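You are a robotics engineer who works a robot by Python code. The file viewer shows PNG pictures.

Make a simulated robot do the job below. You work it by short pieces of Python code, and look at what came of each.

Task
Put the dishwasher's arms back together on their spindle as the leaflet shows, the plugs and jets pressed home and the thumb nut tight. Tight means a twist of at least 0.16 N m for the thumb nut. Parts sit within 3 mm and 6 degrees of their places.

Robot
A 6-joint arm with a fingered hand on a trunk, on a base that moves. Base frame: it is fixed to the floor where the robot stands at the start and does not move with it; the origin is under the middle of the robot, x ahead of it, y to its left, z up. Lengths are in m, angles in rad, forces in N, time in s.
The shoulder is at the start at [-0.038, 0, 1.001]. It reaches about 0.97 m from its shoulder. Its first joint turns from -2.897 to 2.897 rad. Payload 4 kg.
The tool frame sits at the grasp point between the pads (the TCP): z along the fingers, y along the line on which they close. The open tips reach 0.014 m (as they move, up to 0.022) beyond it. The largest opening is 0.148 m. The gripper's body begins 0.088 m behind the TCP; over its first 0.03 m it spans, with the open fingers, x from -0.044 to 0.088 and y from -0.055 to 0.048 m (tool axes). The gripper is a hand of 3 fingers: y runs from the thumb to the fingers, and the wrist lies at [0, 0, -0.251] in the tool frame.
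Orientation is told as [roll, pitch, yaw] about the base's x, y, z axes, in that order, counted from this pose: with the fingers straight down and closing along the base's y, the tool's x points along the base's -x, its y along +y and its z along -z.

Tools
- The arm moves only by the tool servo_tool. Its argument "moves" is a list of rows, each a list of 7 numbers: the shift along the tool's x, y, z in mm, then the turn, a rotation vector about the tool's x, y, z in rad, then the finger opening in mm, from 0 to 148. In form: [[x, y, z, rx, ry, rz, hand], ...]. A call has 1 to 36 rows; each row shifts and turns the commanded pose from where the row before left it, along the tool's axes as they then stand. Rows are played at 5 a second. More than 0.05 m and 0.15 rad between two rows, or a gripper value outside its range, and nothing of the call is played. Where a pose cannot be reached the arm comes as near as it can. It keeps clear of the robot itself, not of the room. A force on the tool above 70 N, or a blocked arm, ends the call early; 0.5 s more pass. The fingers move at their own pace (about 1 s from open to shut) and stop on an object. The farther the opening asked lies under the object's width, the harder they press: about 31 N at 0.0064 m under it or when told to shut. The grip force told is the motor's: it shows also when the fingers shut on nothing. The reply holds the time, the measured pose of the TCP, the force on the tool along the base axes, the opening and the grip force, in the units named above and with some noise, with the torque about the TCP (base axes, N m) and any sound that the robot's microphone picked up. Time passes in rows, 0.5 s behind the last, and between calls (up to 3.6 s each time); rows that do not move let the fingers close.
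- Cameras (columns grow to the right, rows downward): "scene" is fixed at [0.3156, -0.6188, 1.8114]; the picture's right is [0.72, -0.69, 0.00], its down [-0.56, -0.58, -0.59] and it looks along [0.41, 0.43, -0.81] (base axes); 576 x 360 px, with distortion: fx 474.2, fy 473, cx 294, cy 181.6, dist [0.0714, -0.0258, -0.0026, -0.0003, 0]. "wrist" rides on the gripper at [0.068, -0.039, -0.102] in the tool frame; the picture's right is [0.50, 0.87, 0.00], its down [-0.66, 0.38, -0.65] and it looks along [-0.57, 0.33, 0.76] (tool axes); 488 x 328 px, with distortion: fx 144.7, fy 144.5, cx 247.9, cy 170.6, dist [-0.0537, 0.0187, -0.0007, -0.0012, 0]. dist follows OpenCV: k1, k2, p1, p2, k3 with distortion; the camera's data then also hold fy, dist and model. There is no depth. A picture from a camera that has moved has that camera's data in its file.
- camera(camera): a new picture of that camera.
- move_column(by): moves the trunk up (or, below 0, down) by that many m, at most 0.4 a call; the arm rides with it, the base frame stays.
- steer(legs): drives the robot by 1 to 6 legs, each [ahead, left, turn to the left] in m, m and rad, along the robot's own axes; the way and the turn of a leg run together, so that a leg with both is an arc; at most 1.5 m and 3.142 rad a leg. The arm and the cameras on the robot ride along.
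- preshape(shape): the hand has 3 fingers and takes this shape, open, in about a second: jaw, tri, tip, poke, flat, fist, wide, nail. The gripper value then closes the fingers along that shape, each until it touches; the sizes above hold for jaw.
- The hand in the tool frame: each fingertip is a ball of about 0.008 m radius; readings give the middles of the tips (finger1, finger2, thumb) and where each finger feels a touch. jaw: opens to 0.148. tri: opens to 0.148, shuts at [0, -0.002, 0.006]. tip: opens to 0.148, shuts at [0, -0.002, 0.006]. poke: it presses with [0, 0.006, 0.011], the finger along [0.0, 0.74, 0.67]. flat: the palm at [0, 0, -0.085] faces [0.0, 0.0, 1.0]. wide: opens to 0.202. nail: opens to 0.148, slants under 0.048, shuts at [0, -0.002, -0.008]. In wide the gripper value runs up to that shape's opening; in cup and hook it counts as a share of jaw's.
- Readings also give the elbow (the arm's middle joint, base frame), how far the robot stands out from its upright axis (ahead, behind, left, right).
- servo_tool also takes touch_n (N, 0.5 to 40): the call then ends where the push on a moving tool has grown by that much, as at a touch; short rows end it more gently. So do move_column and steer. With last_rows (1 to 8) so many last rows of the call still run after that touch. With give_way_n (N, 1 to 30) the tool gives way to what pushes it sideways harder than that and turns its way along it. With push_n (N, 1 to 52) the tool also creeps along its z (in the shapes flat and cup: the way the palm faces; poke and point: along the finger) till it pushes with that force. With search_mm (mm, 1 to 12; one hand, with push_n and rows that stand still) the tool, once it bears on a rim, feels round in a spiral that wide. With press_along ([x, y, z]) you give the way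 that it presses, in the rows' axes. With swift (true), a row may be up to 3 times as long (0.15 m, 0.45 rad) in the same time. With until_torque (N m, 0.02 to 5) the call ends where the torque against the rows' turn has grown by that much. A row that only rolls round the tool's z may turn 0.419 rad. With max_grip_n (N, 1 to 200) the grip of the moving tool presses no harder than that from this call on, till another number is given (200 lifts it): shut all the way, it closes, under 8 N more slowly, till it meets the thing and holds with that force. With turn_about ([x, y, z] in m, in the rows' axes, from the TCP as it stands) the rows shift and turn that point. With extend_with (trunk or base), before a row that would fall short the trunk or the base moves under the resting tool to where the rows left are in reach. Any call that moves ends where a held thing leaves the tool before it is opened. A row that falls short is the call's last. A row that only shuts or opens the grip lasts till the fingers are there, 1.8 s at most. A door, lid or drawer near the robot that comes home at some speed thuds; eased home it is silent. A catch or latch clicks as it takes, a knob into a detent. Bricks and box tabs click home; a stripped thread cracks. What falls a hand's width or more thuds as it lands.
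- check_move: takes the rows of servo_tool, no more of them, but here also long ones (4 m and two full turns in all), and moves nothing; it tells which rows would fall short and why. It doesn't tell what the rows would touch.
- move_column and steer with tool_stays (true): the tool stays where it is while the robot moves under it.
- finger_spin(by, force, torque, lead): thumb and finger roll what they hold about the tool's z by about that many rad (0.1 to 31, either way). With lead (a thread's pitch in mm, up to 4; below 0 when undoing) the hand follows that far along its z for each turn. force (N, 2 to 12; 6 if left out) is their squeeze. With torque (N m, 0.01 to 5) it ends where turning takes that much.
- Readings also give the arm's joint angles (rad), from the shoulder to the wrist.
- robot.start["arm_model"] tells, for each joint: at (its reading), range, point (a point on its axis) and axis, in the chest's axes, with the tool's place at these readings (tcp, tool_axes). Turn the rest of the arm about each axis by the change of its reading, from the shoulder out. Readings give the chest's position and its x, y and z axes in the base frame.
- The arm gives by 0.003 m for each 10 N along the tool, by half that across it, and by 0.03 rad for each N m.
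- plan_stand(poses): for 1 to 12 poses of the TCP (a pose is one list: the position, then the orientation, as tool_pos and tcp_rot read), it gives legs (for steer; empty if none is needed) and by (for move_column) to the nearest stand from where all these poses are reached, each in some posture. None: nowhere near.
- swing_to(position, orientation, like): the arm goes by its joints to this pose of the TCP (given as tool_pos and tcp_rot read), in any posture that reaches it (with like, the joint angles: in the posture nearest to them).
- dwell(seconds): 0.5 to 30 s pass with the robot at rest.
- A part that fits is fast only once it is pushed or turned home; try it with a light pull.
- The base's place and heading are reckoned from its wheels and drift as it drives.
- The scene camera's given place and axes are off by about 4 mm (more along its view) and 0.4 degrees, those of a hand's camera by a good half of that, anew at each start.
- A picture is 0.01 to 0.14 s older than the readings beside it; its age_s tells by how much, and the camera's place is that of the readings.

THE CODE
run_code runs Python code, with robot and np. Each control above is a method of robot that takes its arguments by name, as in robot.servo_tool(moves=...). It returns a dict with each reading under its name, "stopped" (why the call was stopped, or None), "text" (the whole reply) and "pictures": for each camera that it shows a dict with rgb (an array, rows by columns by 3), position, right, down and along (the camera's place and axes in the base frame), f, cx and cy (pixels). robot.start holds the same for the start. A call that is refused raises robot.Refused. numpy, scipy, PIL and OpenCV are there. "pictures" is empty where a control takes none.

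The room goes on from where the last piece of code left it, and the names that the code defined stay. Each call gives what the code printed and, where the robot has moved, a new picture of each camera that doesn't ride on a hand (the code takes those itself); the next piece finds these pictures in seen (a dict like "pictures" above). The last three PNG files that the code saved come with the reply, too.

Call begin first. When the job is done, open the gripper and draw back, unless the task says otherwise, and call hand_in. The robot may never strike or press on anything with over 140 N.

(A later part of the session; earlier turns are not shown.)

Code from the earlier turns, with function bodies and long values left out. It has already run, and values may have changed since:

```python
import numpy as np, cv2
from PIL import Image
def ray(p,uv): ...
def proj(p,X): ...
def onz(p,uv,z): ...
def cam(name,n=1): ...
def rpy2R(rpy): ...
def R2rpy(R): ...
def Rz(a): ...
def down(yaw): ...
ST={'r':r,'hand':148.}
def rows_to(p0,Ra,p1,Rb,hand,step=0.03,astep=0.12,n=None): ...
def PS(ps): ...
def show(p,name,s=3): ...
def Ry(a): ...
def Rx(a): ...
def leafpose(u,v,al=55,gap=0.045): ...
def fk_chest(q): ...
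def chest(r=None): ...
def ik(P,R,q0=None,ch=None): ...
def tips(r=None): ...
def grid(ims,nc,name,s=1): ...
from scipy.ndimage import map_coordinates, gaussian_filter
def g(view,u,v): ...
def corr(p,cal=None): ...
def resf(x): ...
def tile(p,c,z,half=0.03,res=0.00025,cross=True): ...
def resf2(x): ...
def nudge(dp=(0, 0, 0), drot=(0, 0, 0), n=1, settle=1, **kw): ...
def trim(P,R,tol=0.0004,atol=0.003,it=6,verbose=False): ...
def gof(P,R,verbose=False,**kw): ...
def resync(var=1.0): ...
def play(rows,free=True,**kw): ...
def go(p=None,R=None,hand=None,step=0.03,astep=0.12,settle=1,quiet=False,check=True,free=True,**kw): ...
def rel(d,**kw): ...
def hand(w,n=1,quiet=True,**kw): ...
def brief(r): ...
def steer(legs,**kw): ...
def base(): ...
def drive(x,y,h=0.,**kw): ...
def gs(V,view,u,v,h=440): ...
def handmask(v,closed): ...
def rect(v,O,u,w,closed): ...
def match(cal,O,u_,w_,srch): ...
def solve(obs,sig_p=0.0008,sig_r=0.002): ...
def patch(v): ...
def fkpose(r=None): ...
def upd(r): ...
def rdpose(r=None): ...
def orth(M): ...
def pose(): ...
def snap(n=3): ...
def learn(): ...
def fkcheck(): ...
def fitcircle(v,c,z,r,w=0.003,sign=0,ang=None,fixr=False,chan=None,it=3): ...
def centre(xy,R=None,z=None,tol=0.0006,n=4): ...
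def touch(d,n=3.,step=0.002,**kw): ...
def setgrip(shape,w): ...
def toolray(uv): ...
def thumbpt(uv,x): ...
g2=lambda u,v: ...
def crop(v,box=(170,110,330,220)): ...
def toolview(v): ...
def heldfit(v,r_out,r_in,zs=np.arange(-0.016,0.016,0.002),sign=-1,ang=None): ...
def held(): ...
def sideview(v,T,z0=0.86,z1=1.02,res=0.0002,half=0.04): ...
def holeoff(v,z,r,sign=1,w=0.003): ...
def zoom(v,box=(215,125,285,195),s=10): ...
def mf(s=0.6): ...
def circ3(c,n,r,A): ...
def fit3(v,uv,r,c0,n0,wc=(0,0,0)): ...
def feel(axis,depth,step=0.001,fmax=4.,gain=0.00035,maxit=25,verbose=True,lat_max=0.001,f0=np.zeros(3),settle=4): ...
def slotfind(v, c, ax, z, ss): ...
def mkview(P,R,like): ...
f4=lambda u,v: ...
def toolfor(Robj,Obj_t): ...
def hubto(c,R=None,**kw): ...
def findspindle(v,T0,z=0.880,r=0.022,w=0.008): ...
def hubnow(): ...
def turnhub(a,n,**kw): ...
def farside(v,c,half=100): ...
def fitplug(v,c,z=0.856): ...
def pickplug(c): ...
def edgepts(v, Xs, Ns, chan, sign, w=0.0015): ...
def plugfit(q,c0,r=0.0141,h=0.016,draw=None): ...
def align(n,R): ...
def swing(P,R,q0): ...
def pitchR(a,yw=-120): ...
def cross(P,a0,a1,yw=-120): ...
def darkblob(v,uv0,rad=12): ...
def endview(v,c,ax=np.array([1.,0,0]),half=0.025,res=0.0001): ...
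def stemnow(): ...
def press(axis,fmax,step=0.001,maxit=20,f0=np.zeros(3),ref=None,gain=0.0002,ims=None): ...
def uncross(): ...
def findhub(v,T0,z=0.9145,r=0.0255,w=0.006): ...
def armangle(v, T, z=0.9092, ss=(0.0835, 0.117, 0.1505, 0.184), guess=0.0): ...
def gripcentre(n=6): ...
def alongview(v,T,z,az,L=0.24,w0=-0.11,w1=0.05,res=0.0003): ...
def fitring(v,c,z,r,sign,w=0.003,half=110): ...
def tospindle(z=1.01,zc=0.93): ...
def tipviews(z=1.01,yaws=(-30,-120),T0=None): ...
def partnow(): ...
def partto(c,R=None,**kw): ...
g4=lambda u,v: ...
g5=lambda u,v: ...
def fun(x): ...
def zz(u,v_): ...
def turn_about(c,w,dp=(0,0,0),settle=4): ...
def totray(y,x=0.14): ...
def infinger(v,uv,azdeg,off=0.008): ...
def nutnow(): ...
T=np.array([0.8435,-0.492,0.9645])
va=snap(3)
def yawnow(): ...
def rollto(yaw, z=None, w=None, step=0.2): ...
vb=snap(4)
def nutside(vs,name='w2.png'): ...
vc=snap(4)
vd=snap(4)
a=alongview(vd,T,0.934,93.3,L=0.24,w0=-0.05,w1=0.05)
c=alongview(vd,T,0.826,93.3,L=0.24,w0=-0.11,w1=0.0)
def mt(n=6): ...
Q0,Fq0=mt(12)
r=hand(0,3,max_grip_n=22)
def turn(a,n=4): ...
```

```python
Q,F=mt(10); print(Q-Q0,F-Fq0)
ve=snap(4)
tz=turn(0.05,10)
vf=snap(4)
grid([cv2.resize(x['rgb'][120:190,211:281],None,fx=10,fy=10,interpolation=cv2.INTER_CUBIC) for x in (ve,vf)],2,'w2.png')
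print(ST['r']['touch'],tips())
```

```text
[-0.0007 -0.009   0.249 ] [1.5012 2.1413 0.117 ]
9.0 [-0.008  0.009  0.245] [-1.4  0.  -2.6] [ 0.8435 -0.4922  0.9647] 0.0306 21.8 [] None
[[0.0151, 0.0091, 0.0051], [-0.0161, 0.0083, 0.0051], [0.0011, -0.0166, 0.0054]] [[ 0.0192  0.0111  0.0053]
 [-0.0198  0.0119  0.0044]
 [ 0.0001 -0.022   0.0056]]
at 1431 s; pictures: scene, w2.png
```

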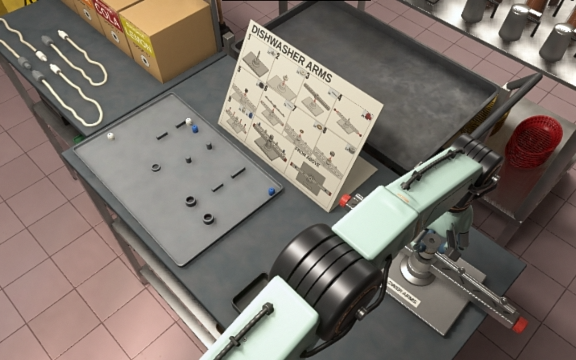

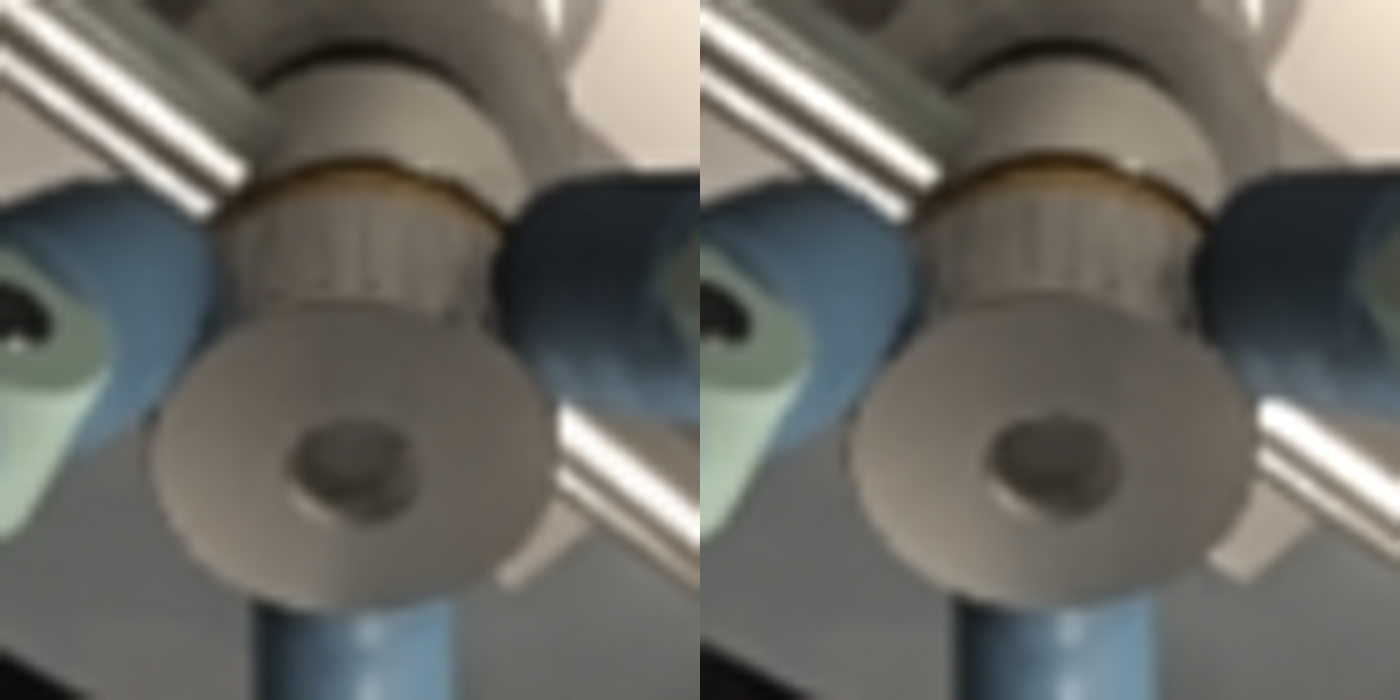

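```python
ims=[ve,vf]
for i in range(4):
    tz=turn(0.06,8); ims.append(snap(4))
    if tz>0.295: break
resync()
grid([cv2.resize(x['rgb'][125:165,221:271],None,fx=10,fy=10,interpolation=cv2.INTER_CUBIC) for x in ims],3,'w2.png')
```

```text
5.5 [ 0.006 -0.016  0.306] [ 0.7  2.1 -2.6] [ 0.8437 -0.4914  0.9655] 0.0303 22.4 [] None
at 1436 s; pictures: scene, w2.png
```

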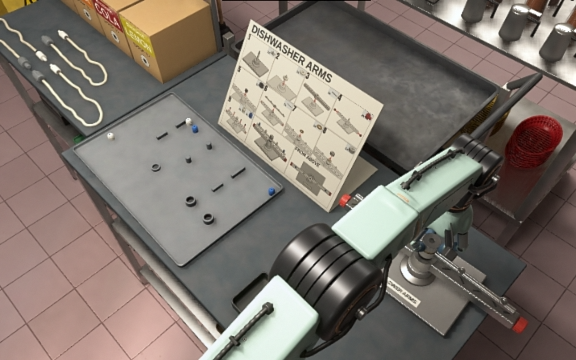

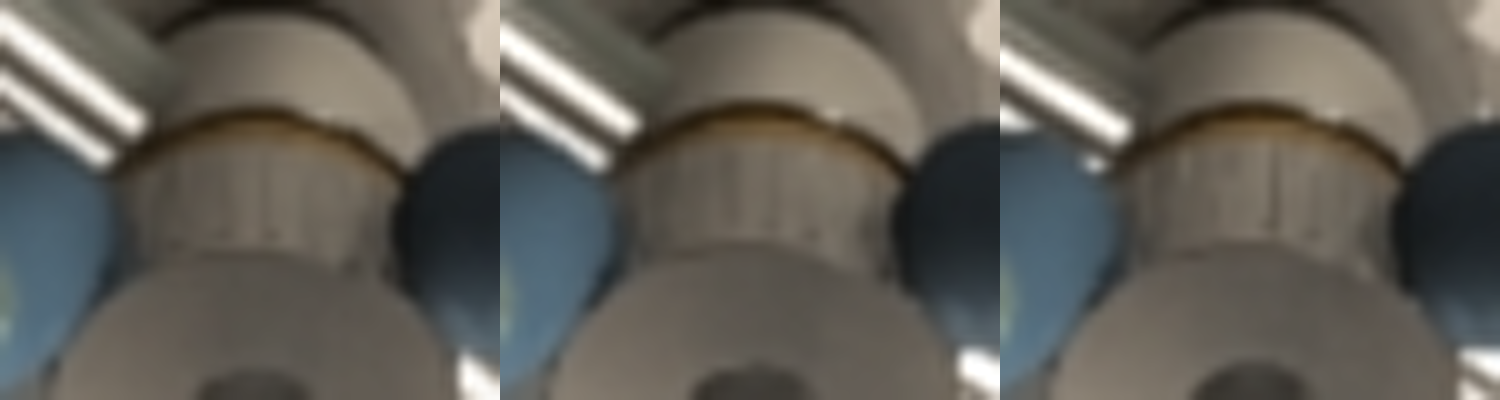

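```python
r=hand(55,3); brief(r); resync()
rel([0,0,0.05],step=0.01,quiet=True)
go([T[0],T[1],1.02],down(np.radians(-26.7)),hand=120,quiet=True,settle=2)
v=snap(4)
a=alongview(v,T,0.934,93.3,L=0.24,w0=-0.05,w1=0.05); c=alongview(v,T,0.826,93.3,L=0.24,w0=-0.11,w1=0.0)
Image.fromarray(np.vstack([a,c])).save('w.png')
# low side view: pitch the tool forward
go([0.70,T[1],1.02],down(np.radians(-30)),quiet=True)
Rs=Ry(np.radians(-45))@down(np.radians(-30))
print(Rs[:,2])
go([0.72,T[1],0.97],Rs,quiet=True)
go([0.76,T[1],0.935],Rs,step=0.01,quiet=True,settle=2,touch_n=4)
vs=snap(5); print(vs['position'])
Image.fromarray(sideview(vs,T,0.82,0.99,0.00017,0.06)).save('w2.png'); show(vs,'w3.png',3)
```

```text
clock=1438.0 tool_pos=[0.8422, -0.4944, 0.9668] tcp_rot=[0.001, 0.004, 0.094] wrist_force=[0.6, -0.5, 0.5] mean force=[0.16, 0.46, -1.01] wrist_torque=[0.01, -0.01, 0.01] width=0.0549 gripper_force=0.0 | stopped: None
[ 0.7071  0.     -0.7071]
Traceback (most recent call last):
  File "code152", line 11, in <module>
    go([0.72,T[1],0.97],Rs,quiet=True)
    ~~^^^^^^^^^^^^^^^^^^^^^^^^^^^^^^^^
  File "code25", line 31, in go
    raise RuntimeError('NOT REACHABLE: '+c['text'])
RuntimeError: NOT REACHABLE: would fall short: row 6, 7 (row 6: the arm can't take that pose from this posture; short by 0.007 m and 0.105 rad; another posture of the arm reaches the last pose; with extend_with the robot looks for a place from which the rows are in reach)
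fingertips at the last pose, as now bent (base frame): [[0.7, -0.435, 0.94], [0.772, -0.494, 1.012], [0.7, -0.553, 0.94]]
at 1443 s; pictures: scene, w.png
```

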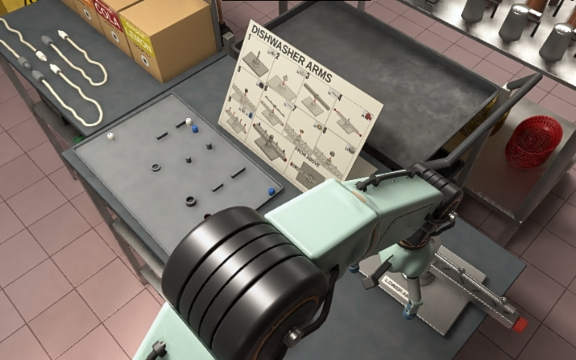

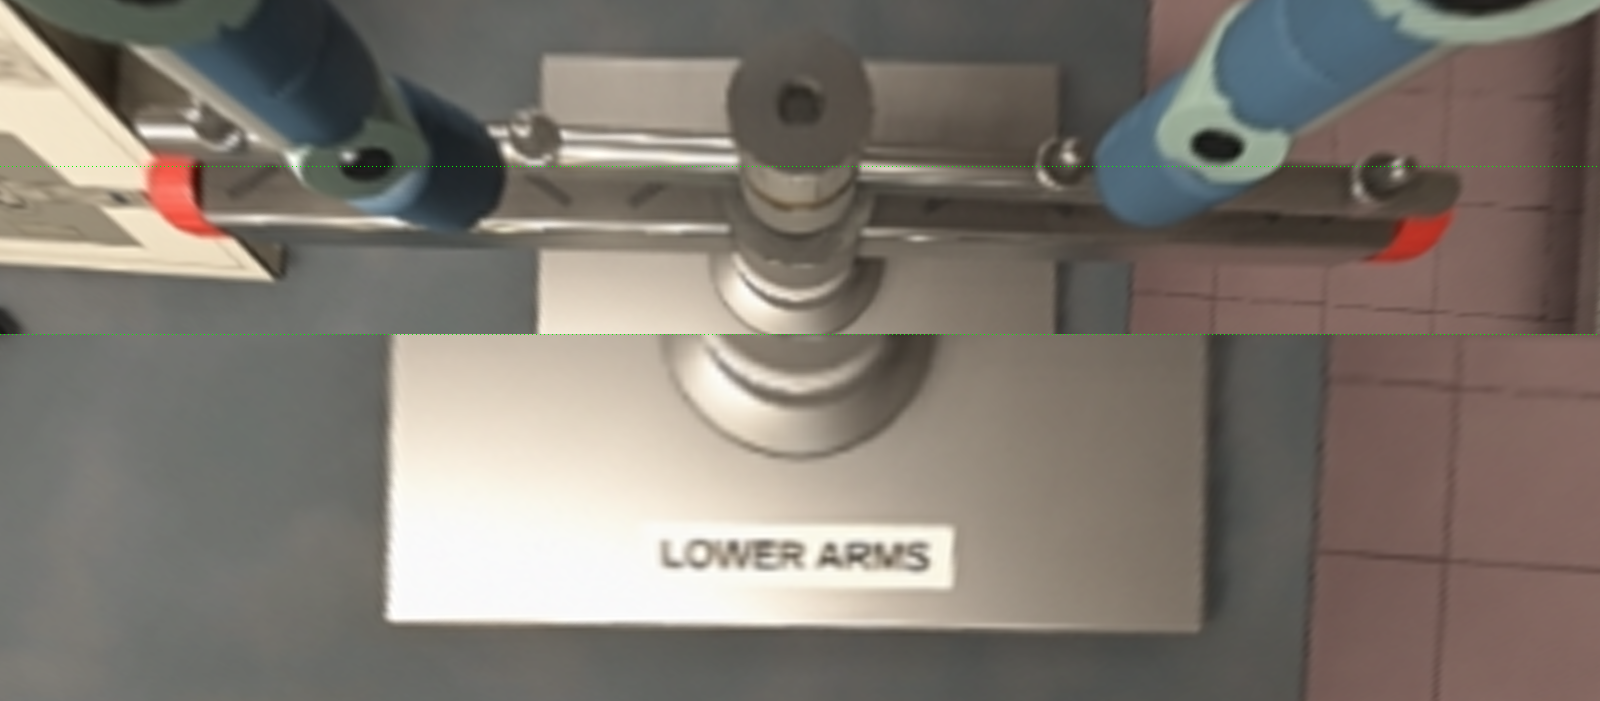

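```python
setgrip('jaw',70)
azr=np.radians(90.5); er=np.array([np.cos(azr),np.sin(azr),0])
S=T+0.075*er
V=[]
for yw in (-120,-30):
    go([S[0],S[1],1.0],down(np.radians(yw)),step=0.02,quiet=True,settle=2); V.append(snap(5))
go([S[0],S[1],0.962],down(np.radians(-30)),step=0.01,quiet=True,settle=2,touch_n=3); V.append(snap(5))
go([S[0],S[1],1.0],step=0.02,quiet=True)
grid([tile(v,S,0.951,0.015,0.00006) for v in V],3,'t.png')
grid([sideview(v,S,0.91,0.97,0.00008,0.02) for v in V],3,'w2.png')
for d in (0.165,-0.165):
    p=T+d*er; p[2]=0.96
    print(robot.check_move(moves=rows_to(*ST['cmd'],p,down(np.radians(-30)),70.,n=10))['text'])
```

```text
jaw width 0.0695 [[0.037, 0.0227, 0.0063], [-0.0374, 0.0206, 0.0061], [-0.0003, -0.0428, 0.0063]]
every row is in reach
fingertips at the last pose, as now bent (base frame): [[0.82, -0.292, 0.953], [0.884, -0.33, 0.953], [0.82, -0.367, 0.953]]
every row is in reach
fingertips at the last pose, as now bent (base frame): [[0.824, -0.622, 0.953], [0.887, -0.66, 0.953], [0.823, -0.697, 0.954]]
at 1457 s; pictures: scene, t.png, w2.png
```

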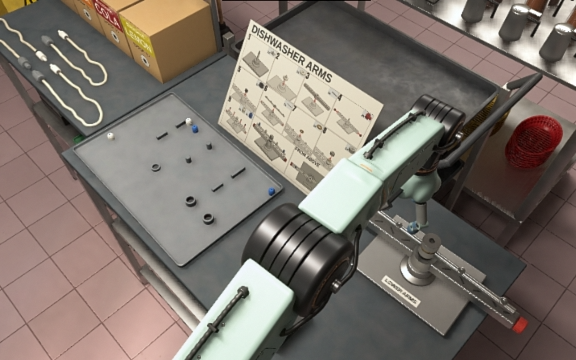

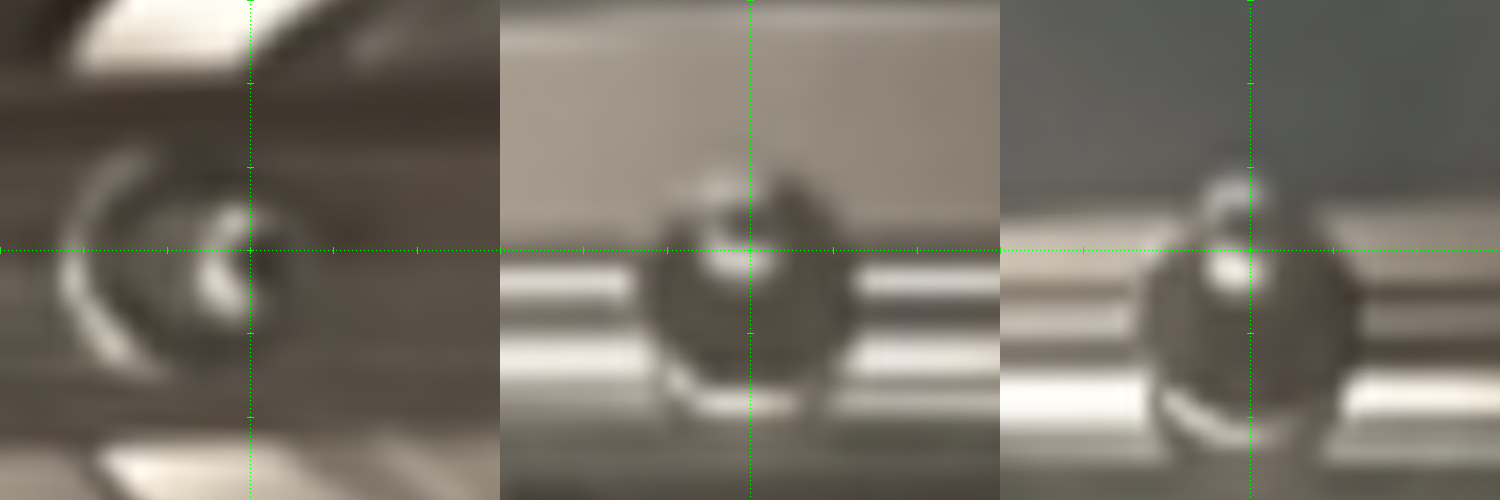

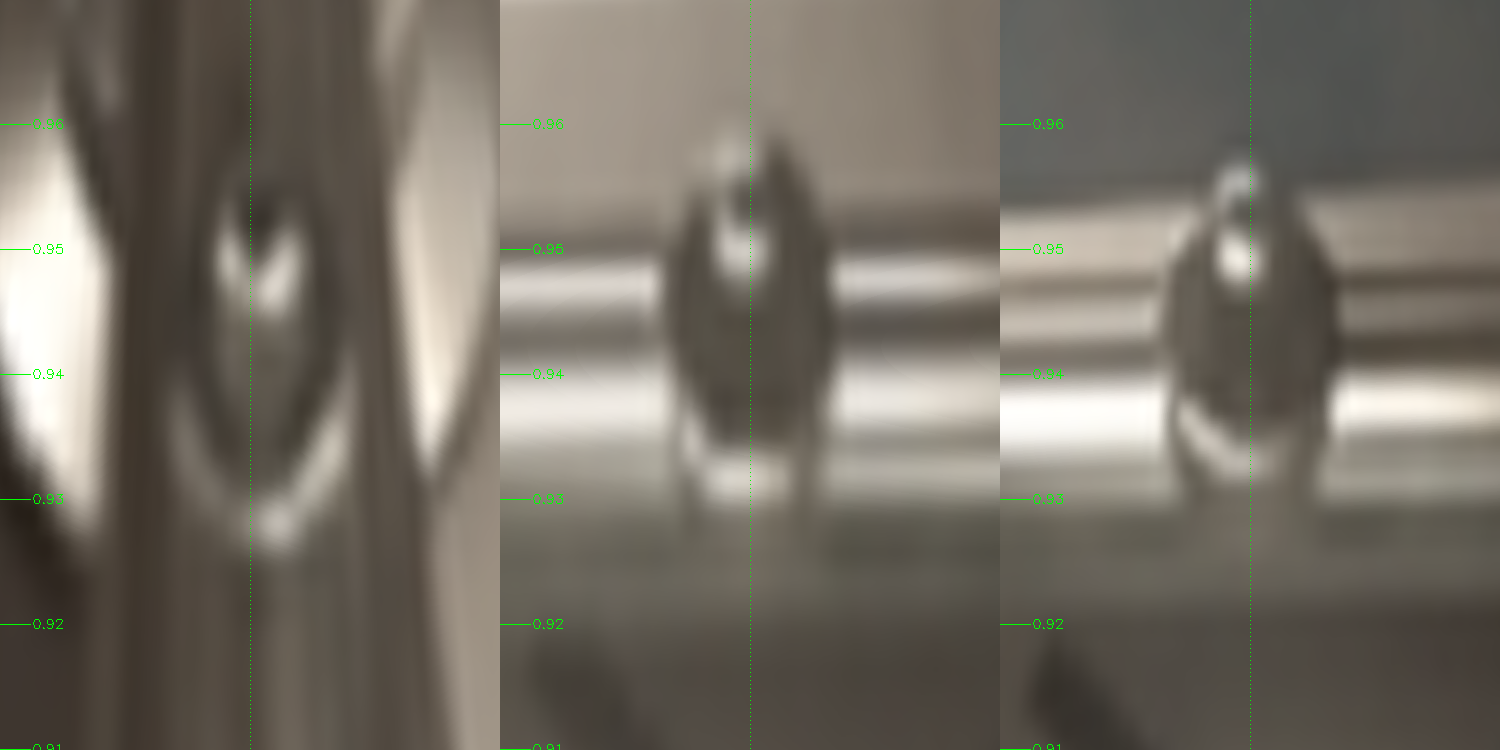

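```python
totray(0.23)
J=np.array([0.755,0.222,0.844])
V=[]
for yw,dx in ((-120,0),(-30,0),(60,-0.01)):
    go([J[0]-0.005+dx,J[1],0.885],down(np.radians(yw)),step=0.025,quiet=True,settle=2); V.append(snap(5))
grid([tile(v,J,0.844,0.05,0.00017) for v in V]+[tile(v,J,0.824,0.05,0.00017) for v in V],3,'t.png')
show(V[2],'w.png',3)
```

```text
dt 6.6 base [0.1399, 0.2395, 0.006] [0.54, 0.26, 0.35, 0.26] [-0.309, 0.008]
clock=1466.3 tool_pos=[0.6104, 0.2356, 1.0084] tcp_rot=[-0.003, 0.002, -1.042] wrist_force=[1.2, 0.0, 0.8] wrist_torque=[0.02, 0.0, 0.01] width=0.0696 gripper_force=0.1 | stopped: None
[0.1399 0.2395 0.006 ]
at 1475 s; pictures: scene, t.png, w.png
```

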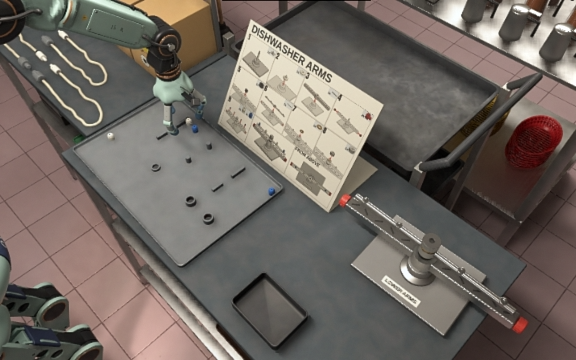

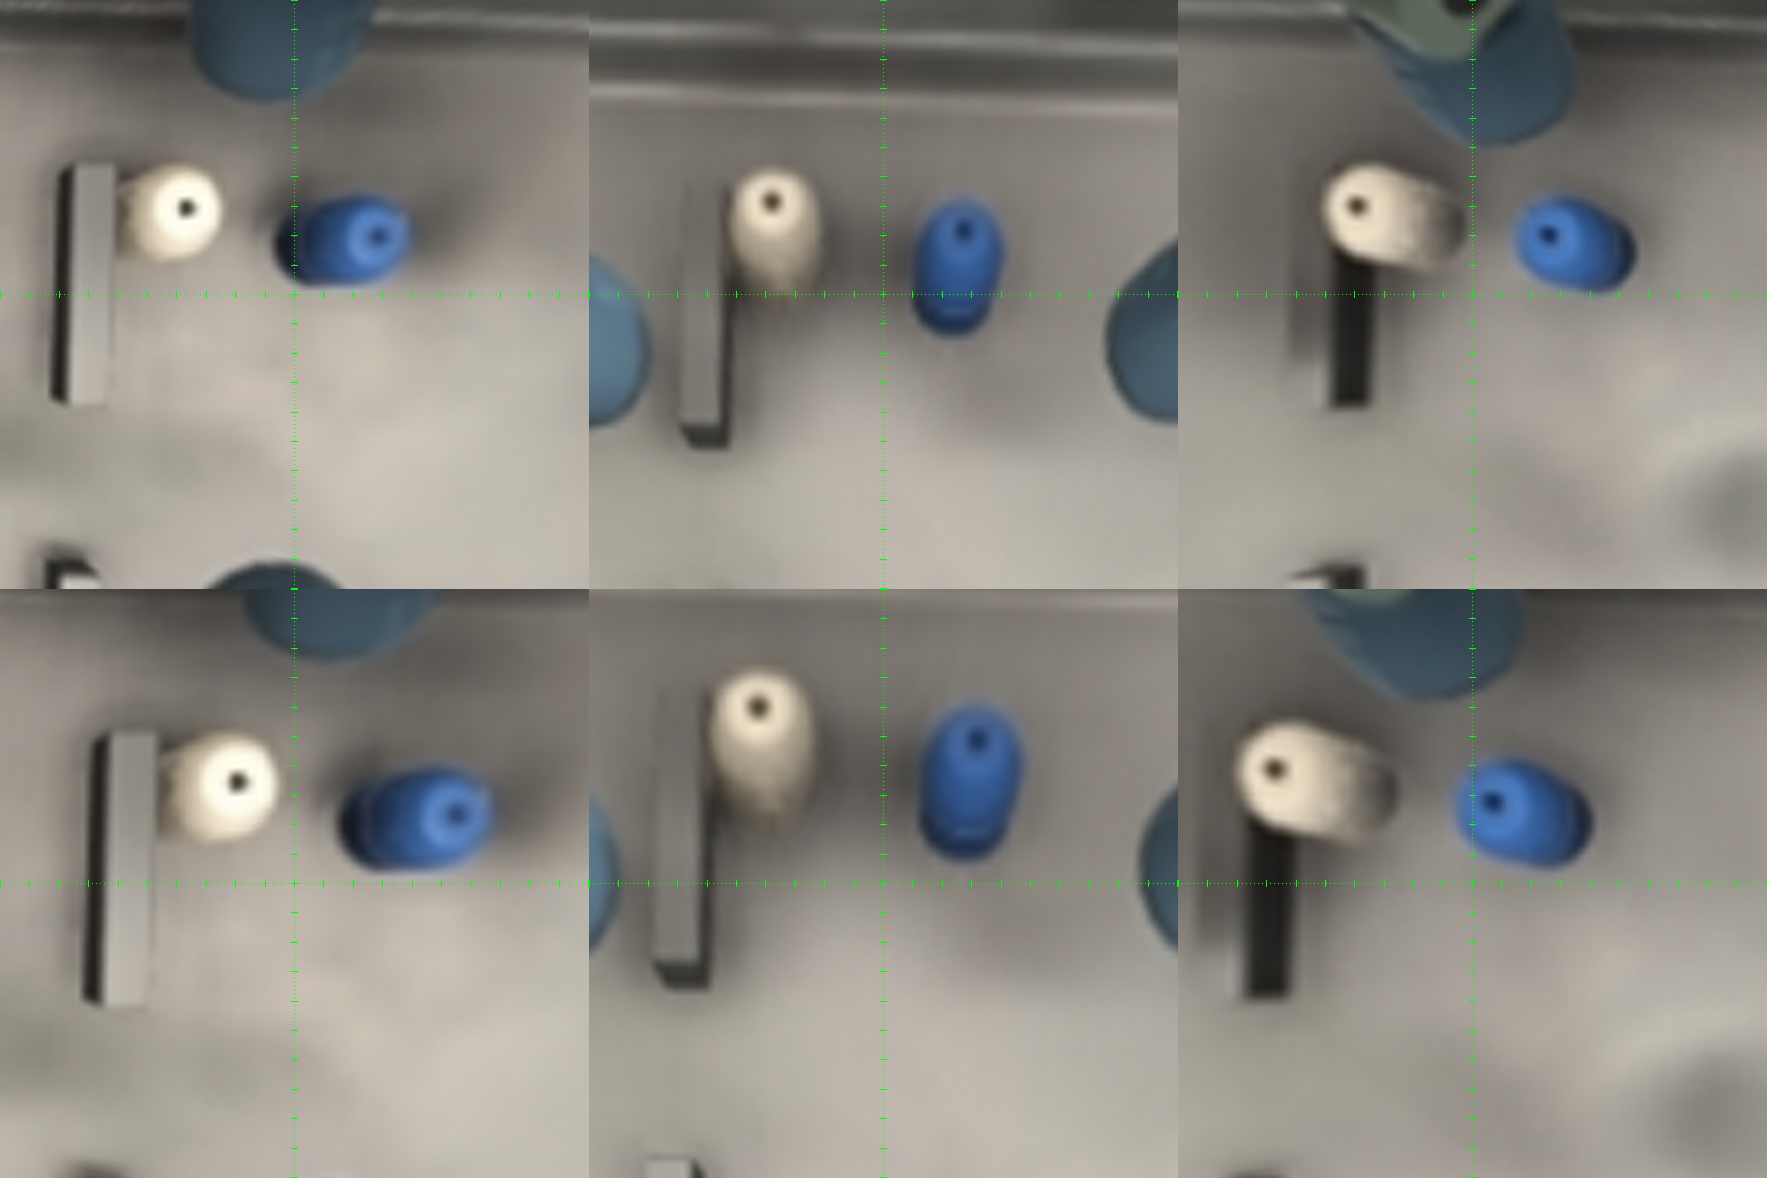

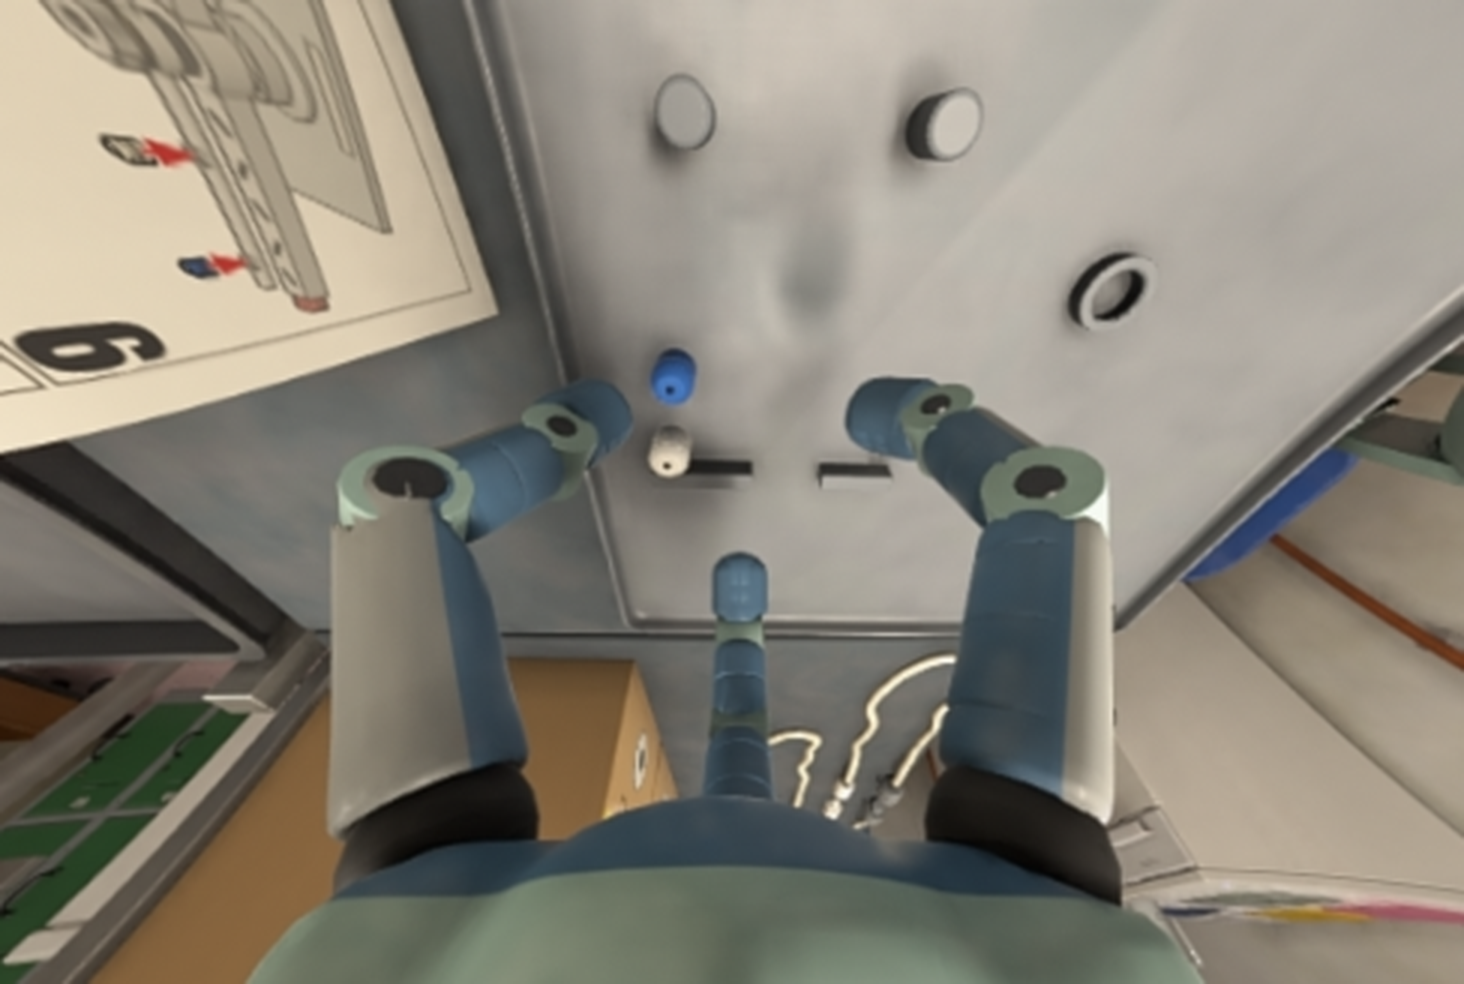

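```python
def holeuv(v,c,rad=4):
    # centroid of the jet's dark top hole
    u=proj(v,c); g=v['rgb'].astype(np.float32).mean(2)
    x0,y0=int(round(u[0])),int(round(u[1])); sub=g[y0-8:y0+9,x0-8:x0+9]
    big=cv2.resize(sub,None,fx=10,fy=10,interpolation=cv2.INTER_CUBIC)
    dog=gaussian_filter(big,8)-gaussian_filter(big,20)
    yy,xx=np.mgrid[:170,:170]; px=(xx+0.5)/10-0.5+x0-8; py=(yy+0.5)/10-0.5+y0-8
    dog[(px-u[0])**2+(py-u[1])**2>rad**2]=1e9
    j=np.unravel_index(dog.argmin(),dog.shape); return np.array([px[j],py[j]])
def trip(vs,uvs):
    A=np.zeros((3,3));b=np.zeros(3)
    for v,u in zip(vs,uvs):
        d=ray(v,u); d=d/np.linalg.norm(d); M=np.eye(3)-np.outer(d,d); A+=M; b+=M@v['position']
    return np.linalg.solve(A,b)
for c in ([0.765,0.208,0.845],[0.7698,0.2409,0.845]):
    uvs=[holeuv(v,np.array(c),2.5) for v in V]; X=trip(V,uvs); print(X,[onz(v,u,X[2]) for v,u in zip(V,uvs)])
B1=trip(V,[holeuv(v,np.array([0.765,0.208,0.845]),2.5) for v in V])
go([B1[0],B1[1],0.885],down(np.radians(-5)),quiet=True)
setgrip('jaw',28)
go([B1[0],B1[1],0.864],down(np.radians(-5)),step=0.008,quiet=True,settle=3)
v=snap(4); print(pose()[0],onz(v,holeuv(v,B1),B1[2]))
grid([sideview(x,B1,0.81,0.86,0.00008,0.02) for x in V+[v]],4,'w2.png')
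```

```text
[0.7648 0.2085 0.8454] [array([0.7646, 0.2087, 0.8454]), array([0.7651, 0.2084, 0.8454]), array([0.7648, 0.2084, 0.8454])]
[0.7697 0.2408 0.8451] [array([0.7696, 0.2408, 0.8451]), array([0.7699, 0.2408, 0.8451]), array([0.7698, 0.2407, 0.8451])]
jaw width 0.0268 [[0.019, 0.0112, 0.0057], [-0.019, 0.0113, 0.0065], [0.0001, -0.0215, 0.0061]]
[0.7643 0.2082 0.8636] [0.7656 0.2076 0.8454]
at 1482 s; pictures: scene, w2.png
```

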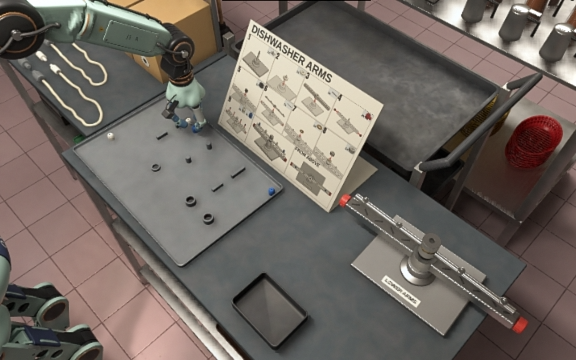

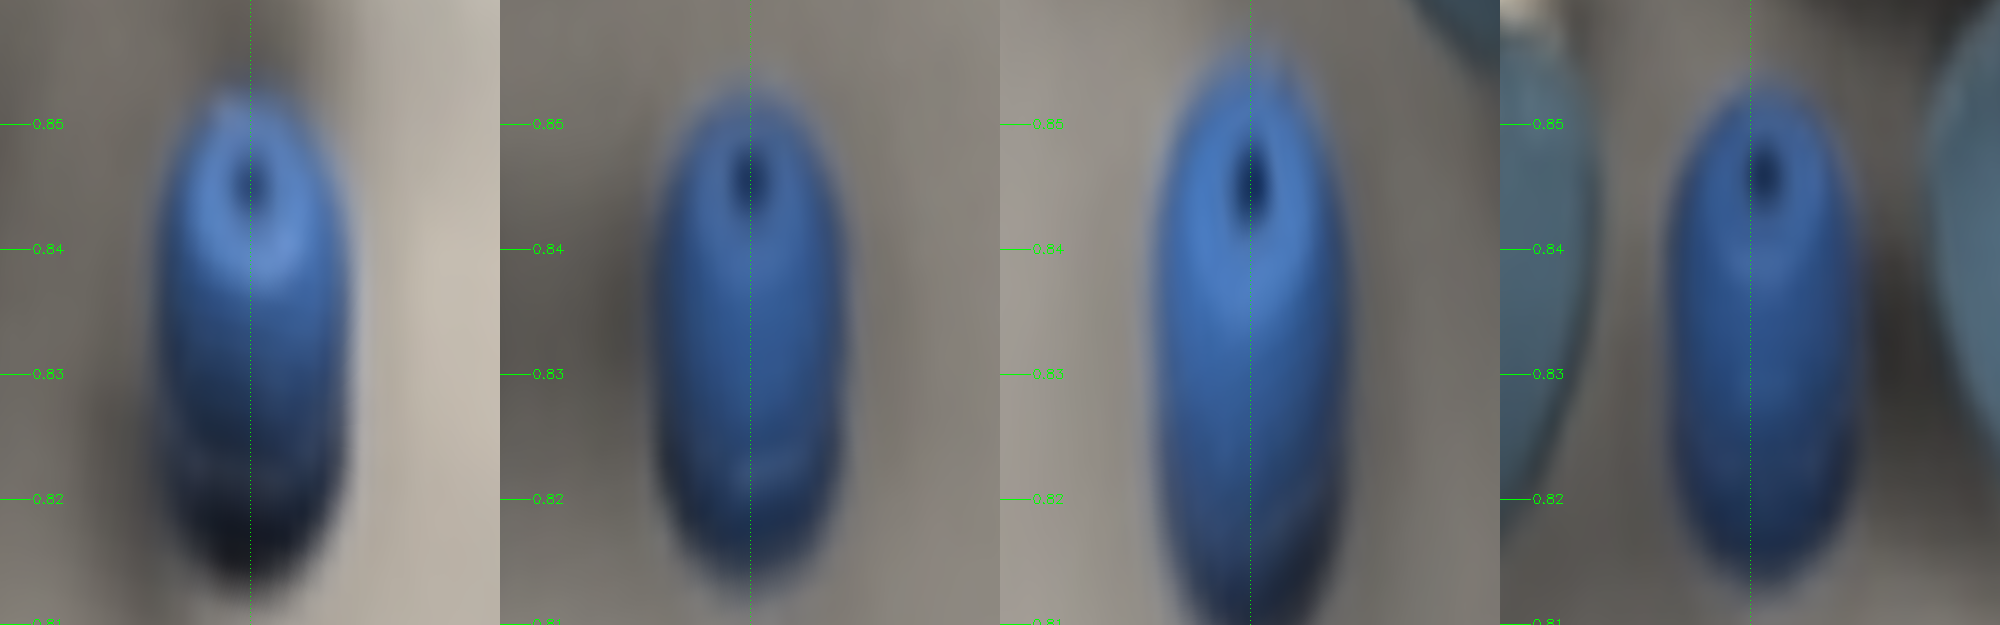

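```python
def pickjet(c,yaw,z=0.8408,g=14):
    R=down(np.radians(yaw))
    r=go([c[0],c[1],z],R,step=0.002,settle=3,touch_n=2.5,quiet=True)
    assert not r['stopped']
    e=np.array([c[0],c[1],z])-pose()[0]
    if np.linalg.norm(e)>0.0009: nudge(e,settle=3); resync()
    print('at',pose()[0],ST['r']['mean force'])
    va=snap(2)
    r=hand(0,3,max_grip_n=4); print(held())
    r=hand(0,3,max_grip_n=g); brief(r)
    Pg=pose()[0]; vb=snap(2); resync()
    r=rel([0,0,0.03],step=0.004,settle=2,quiet=True); print(held())
    gc=gripcentre(8); vc=snap(4)
    grid([cv2.resize(x['rgb'][130:190,216:276],None,fx=10,fy=10,interpolation=cv2.INTER_CUBIC) for x in (va,vb,vc)],3,'w2.png')
    P,R=vc['tool']; top=P+R@np.array([gc[0],gc[1],Pg[2]-0.8452]); u=holeuv(vc,top,4)
    print('top hole in tool',R.T@(onz(vc,u,top[2])-P))
    return np.array([gc[0],gc[1],Pg[2]-0.824]),vc
jet_t,vj=pickjet([0.765,0.2082],-5); print(jet_t)
```

```text
at [0.7645 0.209  0.8407] [0.31, -0.03, 0.11]
(0.0101, 3.7, [[0.0069, 0.0039, 0.0066], [-0.0069, 0.0049, 0.0063], [-0.0001, -0.0075, 0.0065]])
clock=1487.7 tool_pos=[0.7639, 0.2081, 0.8411] tcp_rot=[-0.005, 0.0, -0.093] wrist_force=[0.6, -0.8, -0.1] mean force=[0.09, -0.26, 0.0] wrist_torque=[0.0, -0.01, 0.0] width=0.0116 gripper_force=13.8 | stopped: None
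   > touch: [[0.0069, 0.004, 0.0052], [-0.0069, 0.004, 0.0055], [0.0003, -0.0081, 0.0052]]
(0.0118, 14.3, [[0.0071, 0.0035, 0.0047], [-0.0075, 0.0037, 0.0048], [0.0, -0.0075, 0.0052]])
  grip centre [-0.1  0.3] r 8.11 z [5.1 5.1 4.9]
top hole in tool [-0.0012  0.0005 -0.0045]
[-0.0001  0.0003  0.0167]
at 1494 s; pictures: scene, w2.png
```

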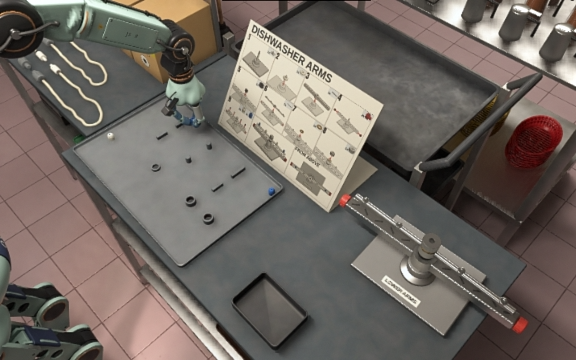

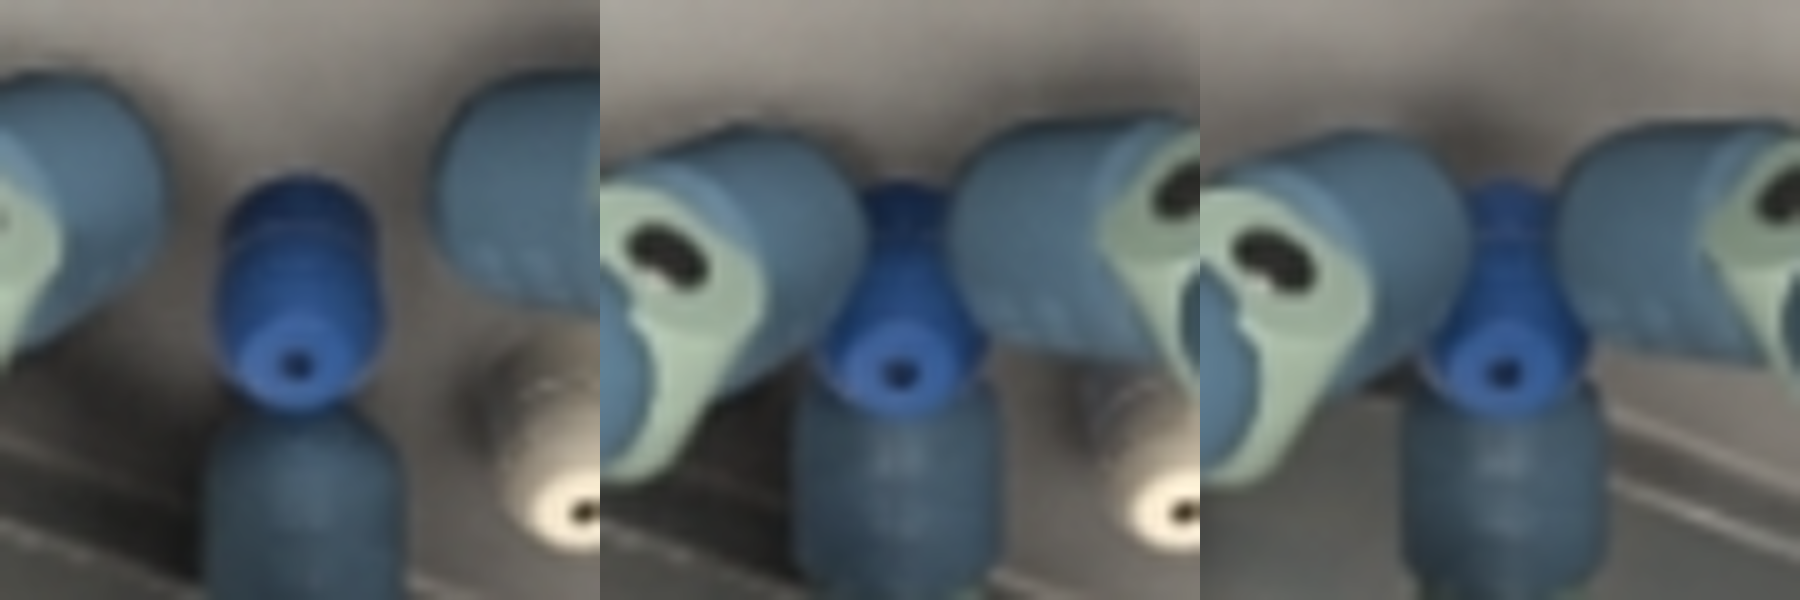

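```python
rel([0,0,0.05],step=0.015,quiet=True)
tospindle(1.03,0.92); print(held())
def findT():
    global T
    V=[]
    for yw in (-30,):
        go([T[0],T[1],1.04],down(np.radians(yw)),step=0.02,quiet=True,settle=2); V.append(snap(4))
    v=V[0]; c=np.array([T[0],T[1],0.9675])
    X,r_,e=fitcircle(v,c,0.9675,0.018,w=0.009,it=5,fixr=True); print(X,r_,e)
    Image.fromarray(np.vstack([alongview(v,X,0.9435,90.5,L=0.2,w0=-0.03,w1=0.03,res=0.00025)])).save('w.png')
    return X,v
X,v0=findT()
Image.fromarray(tile(v0,X,0.9675,0.03,0.0001)).save('t.png')
```

```text
dt 6.5 base [0.1493, -0.4797, -0.016] [0.523, 0.26, 0.349, 0.26] [-0.309, 0.008]
clock=1504.5 tool_pos=[0.6208, -0.4889, 0.9197] tcp_rot=[0.002, -0.001, -1.063] wrist_force=[0.0, 0.6, -0.3] wrist_torque=[0.0, -0.01, -0.01] width=0.0112 gripper_force=14.1 | stopped: None
   > touch: [[0.0074, 0.0045, 0.0054], [-0.0071, 0.0049, 0.0045], [-0.0001, -0.0068, 0.0047]]
dt 1.1 base [0.1604, -0.4802, 0.002] [0.524, 0.26, 0.35, 0.26] [-0.309, 0.008]
clock=1505.6 tool_pos=[0.6336, -0.4786, 0.9205] tcp_rot=[0.003, 0.001, -1.045] wrist_force=[0.3, 0.7, 0.1] wrist_torque=[-0.03, -0.01, -0.01] width=0.0112 gripper_force=14.1 | stopped: None
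   > touch: [[0.0073, 0.0047, 0.0054], [-0.0072, 0.0053, 0.0053], [-0.0001, -0.0064, 0.0053]]
(0.0113, 14.2, [[0.0054, 0.0044, 0.0051], [-0.0068, 0.0045, 0.0053], [0.0006, -0.0075, 0.0048]])
[ 0.8466 -0.492   0.9675] 0.018 0.0002728799970418642
at 1510 s; pictures: scene, w.png, t.png
```

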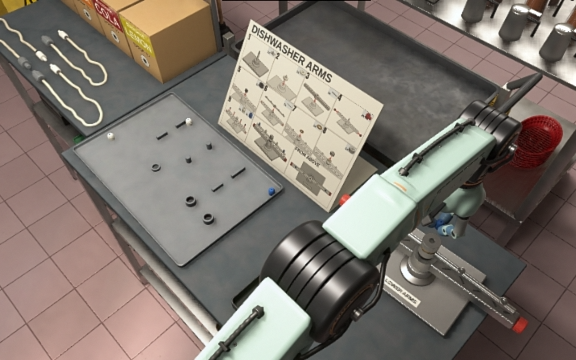

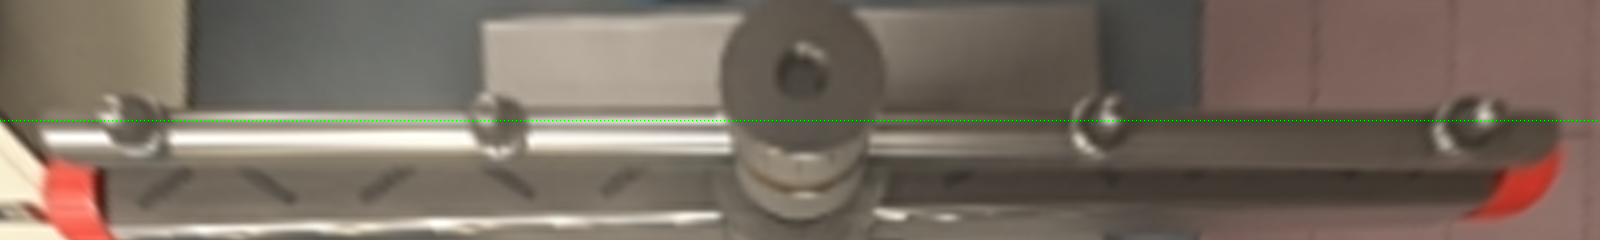

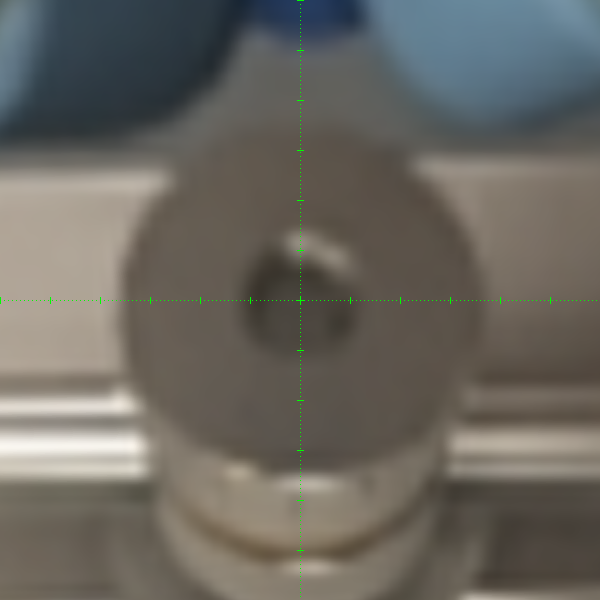

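```python
T[:2]=[0.846,-0.492]
def stubviews(S,yaws=(60,-30),z=0.995):
    V=[]
    P=ST['cmd'][0]; go([S[0],S[1],max(P[2],1.005)],step=0.02,quiet=True)
    for yw in yaws:
        go([S[0],S[1],z],down(np.radians(yw)),step=0.02,quiet=True,settle=3); V.append(snap(5))
    ims=[]
    for v in V:
        im=tile(v,S,0.9435,0.015,0.00005); cv2.circle(im,(300,300),140,(255,0,0),1); ims.append(im)
    grid(ims,len(ims),'t.png')
    for v in V: print(fitcircle(v,[S[0],S[1]],0.9435,0.007,w=0.0025,fixr=True))
    return V
S=T+0.165*er
V=stubviews(S)
print(S)
```

```text
(array([ 0.8447, -0.3264,  0.9435]), 0.007, 0.00031103585697800015)
(array([ 0.8442, -0.3267,  0.9435]), 0.007, 0.000198580906118781)
[ 0.8446 -0.327   0.9645]
at 1519 s; pictures: scene, t.png
```

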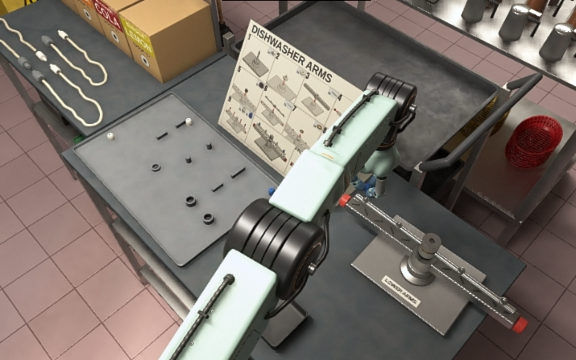

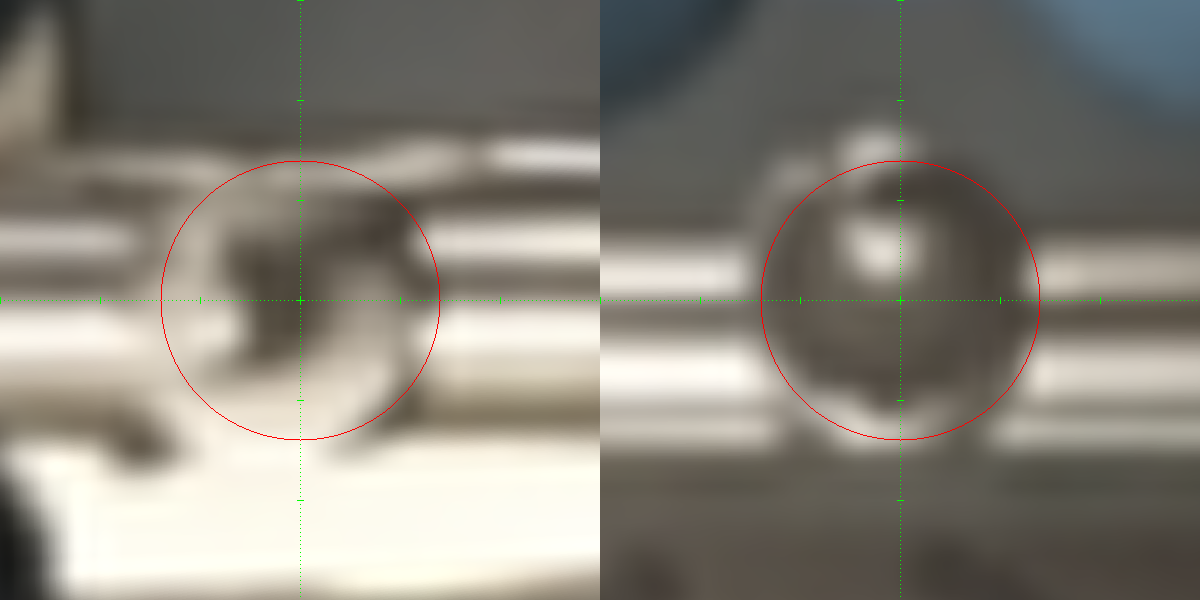

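```python
def jetnow(): P,R=pose(); return P+R@jet_t
def overstub(S,yaw=-30,z=0.957):
    R=down(np.radians(yaw))
    go(np.array([S[0],S[1],z+0.01])-R@jet_t,R,step=0.008,quiet=True,settle=2)
    go(np.array([S[0],S[1],z])-R@jet_t,R,step=0.004,quiet=True,settle=3)
    for i in range(3):
        e=np.array([S[0],S[1],0])-jetnow(); e[2]=0
        if np.linalg.norm(e)<0.0007: break
        nudge(e*0.8,settle=3); resync()
    print('over',jetnow())
def heard(r): return [l for l in r['text'].split('\n') if 'heard' in l]
def stepdown(S,F1,fmax=2.5,n=16,ims=None,step=0.001):
    for i in range(n):
        e=np.array([S[0],S[1],0])-jetnow(); e[2]=0
        e=e*0.4 if np.linalg.norm(e)>0.0007 and jetnow()[2]>0.9515 else e*0
        r=nudge(e+[0,0,-step],settle=4); F=np.array(r['mean force'])-F1
        print(np.round(jetnow()*1000,1),np.round(F,1),r['width'],heard(r))
        if F[2]>fmax or np.linalg.norm(F[:2])>2.5: break
    resync()
def zj(vs,name='w2.png'): grid([cv2.resize(x['rgb'][120:190,216:276],None,fx=9,fy=9,interpolation=cv2.INTER_CUBIC) for x in vs],len(vs),name)
S=np.array([0.8448,-0.3266,0.9435])
overstub(S); F1=mf(1.5); va=snap(3)
stepdown(S,F1); vb=snap(3); zj([va,vb])
```

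```text
over [ 0.8443 -0.3267  0.9565]
[ 843.5 -326.8  954.4] [-0.  -0.3  0. ] 0.0121 []
[ 843.5 -326.8  954.4] [ 0.2 -0.6  0. ] 0.0121 []
[ 843.9 -326.7  953.7] [ 0.1 -0.2 -0.2] 0.0121 []
[ 844.5 -326.   953.3] [-0.  -0.1 -0.3] 0.0121 []
[ 844.  -326.1  951.2] [ 0.1 -0.4 -0. ] 0.0121 []
[ 845.1 -326.4  951.2] [ 0.2 -0.1 -0.3] 0.012 []
[ 844.  -326.1  949.9] [-0.  -0.3  0. ] 0.012 []
[ 844.  -327.5  947.4] [-0.1  0.2  0.2] 0.012 []
[ 844.5 -327.4  947.4] [-0.2  0.2  0.4] 0.0115 []
[ 844.  -327.5  946. ] [0.3 0.1 0.1] 0.0115 []
[ 844.5 -327.4  946. ] [0.2 0.2 0.2] 0.0115 []
[ 845.3 -325.7  944.8] [ 0.1 -0.2  0.4] 0.0115 []
[ 844.3 -325.9  942.9] [0.2 0.2 0.2] 0.0112 []
[ 843.7 -326.   942.2] [ 0.1 -0.   0.6] 0.0112 []
[ 844.1 -326.4  941.1] [0.2 0.4 0.5] 0.0124 []
[ 844.9 -327.7  941. ] [0.1 0.  0.3] 0.0114 []
at 1548 s; pictures: scene, w2.png
```

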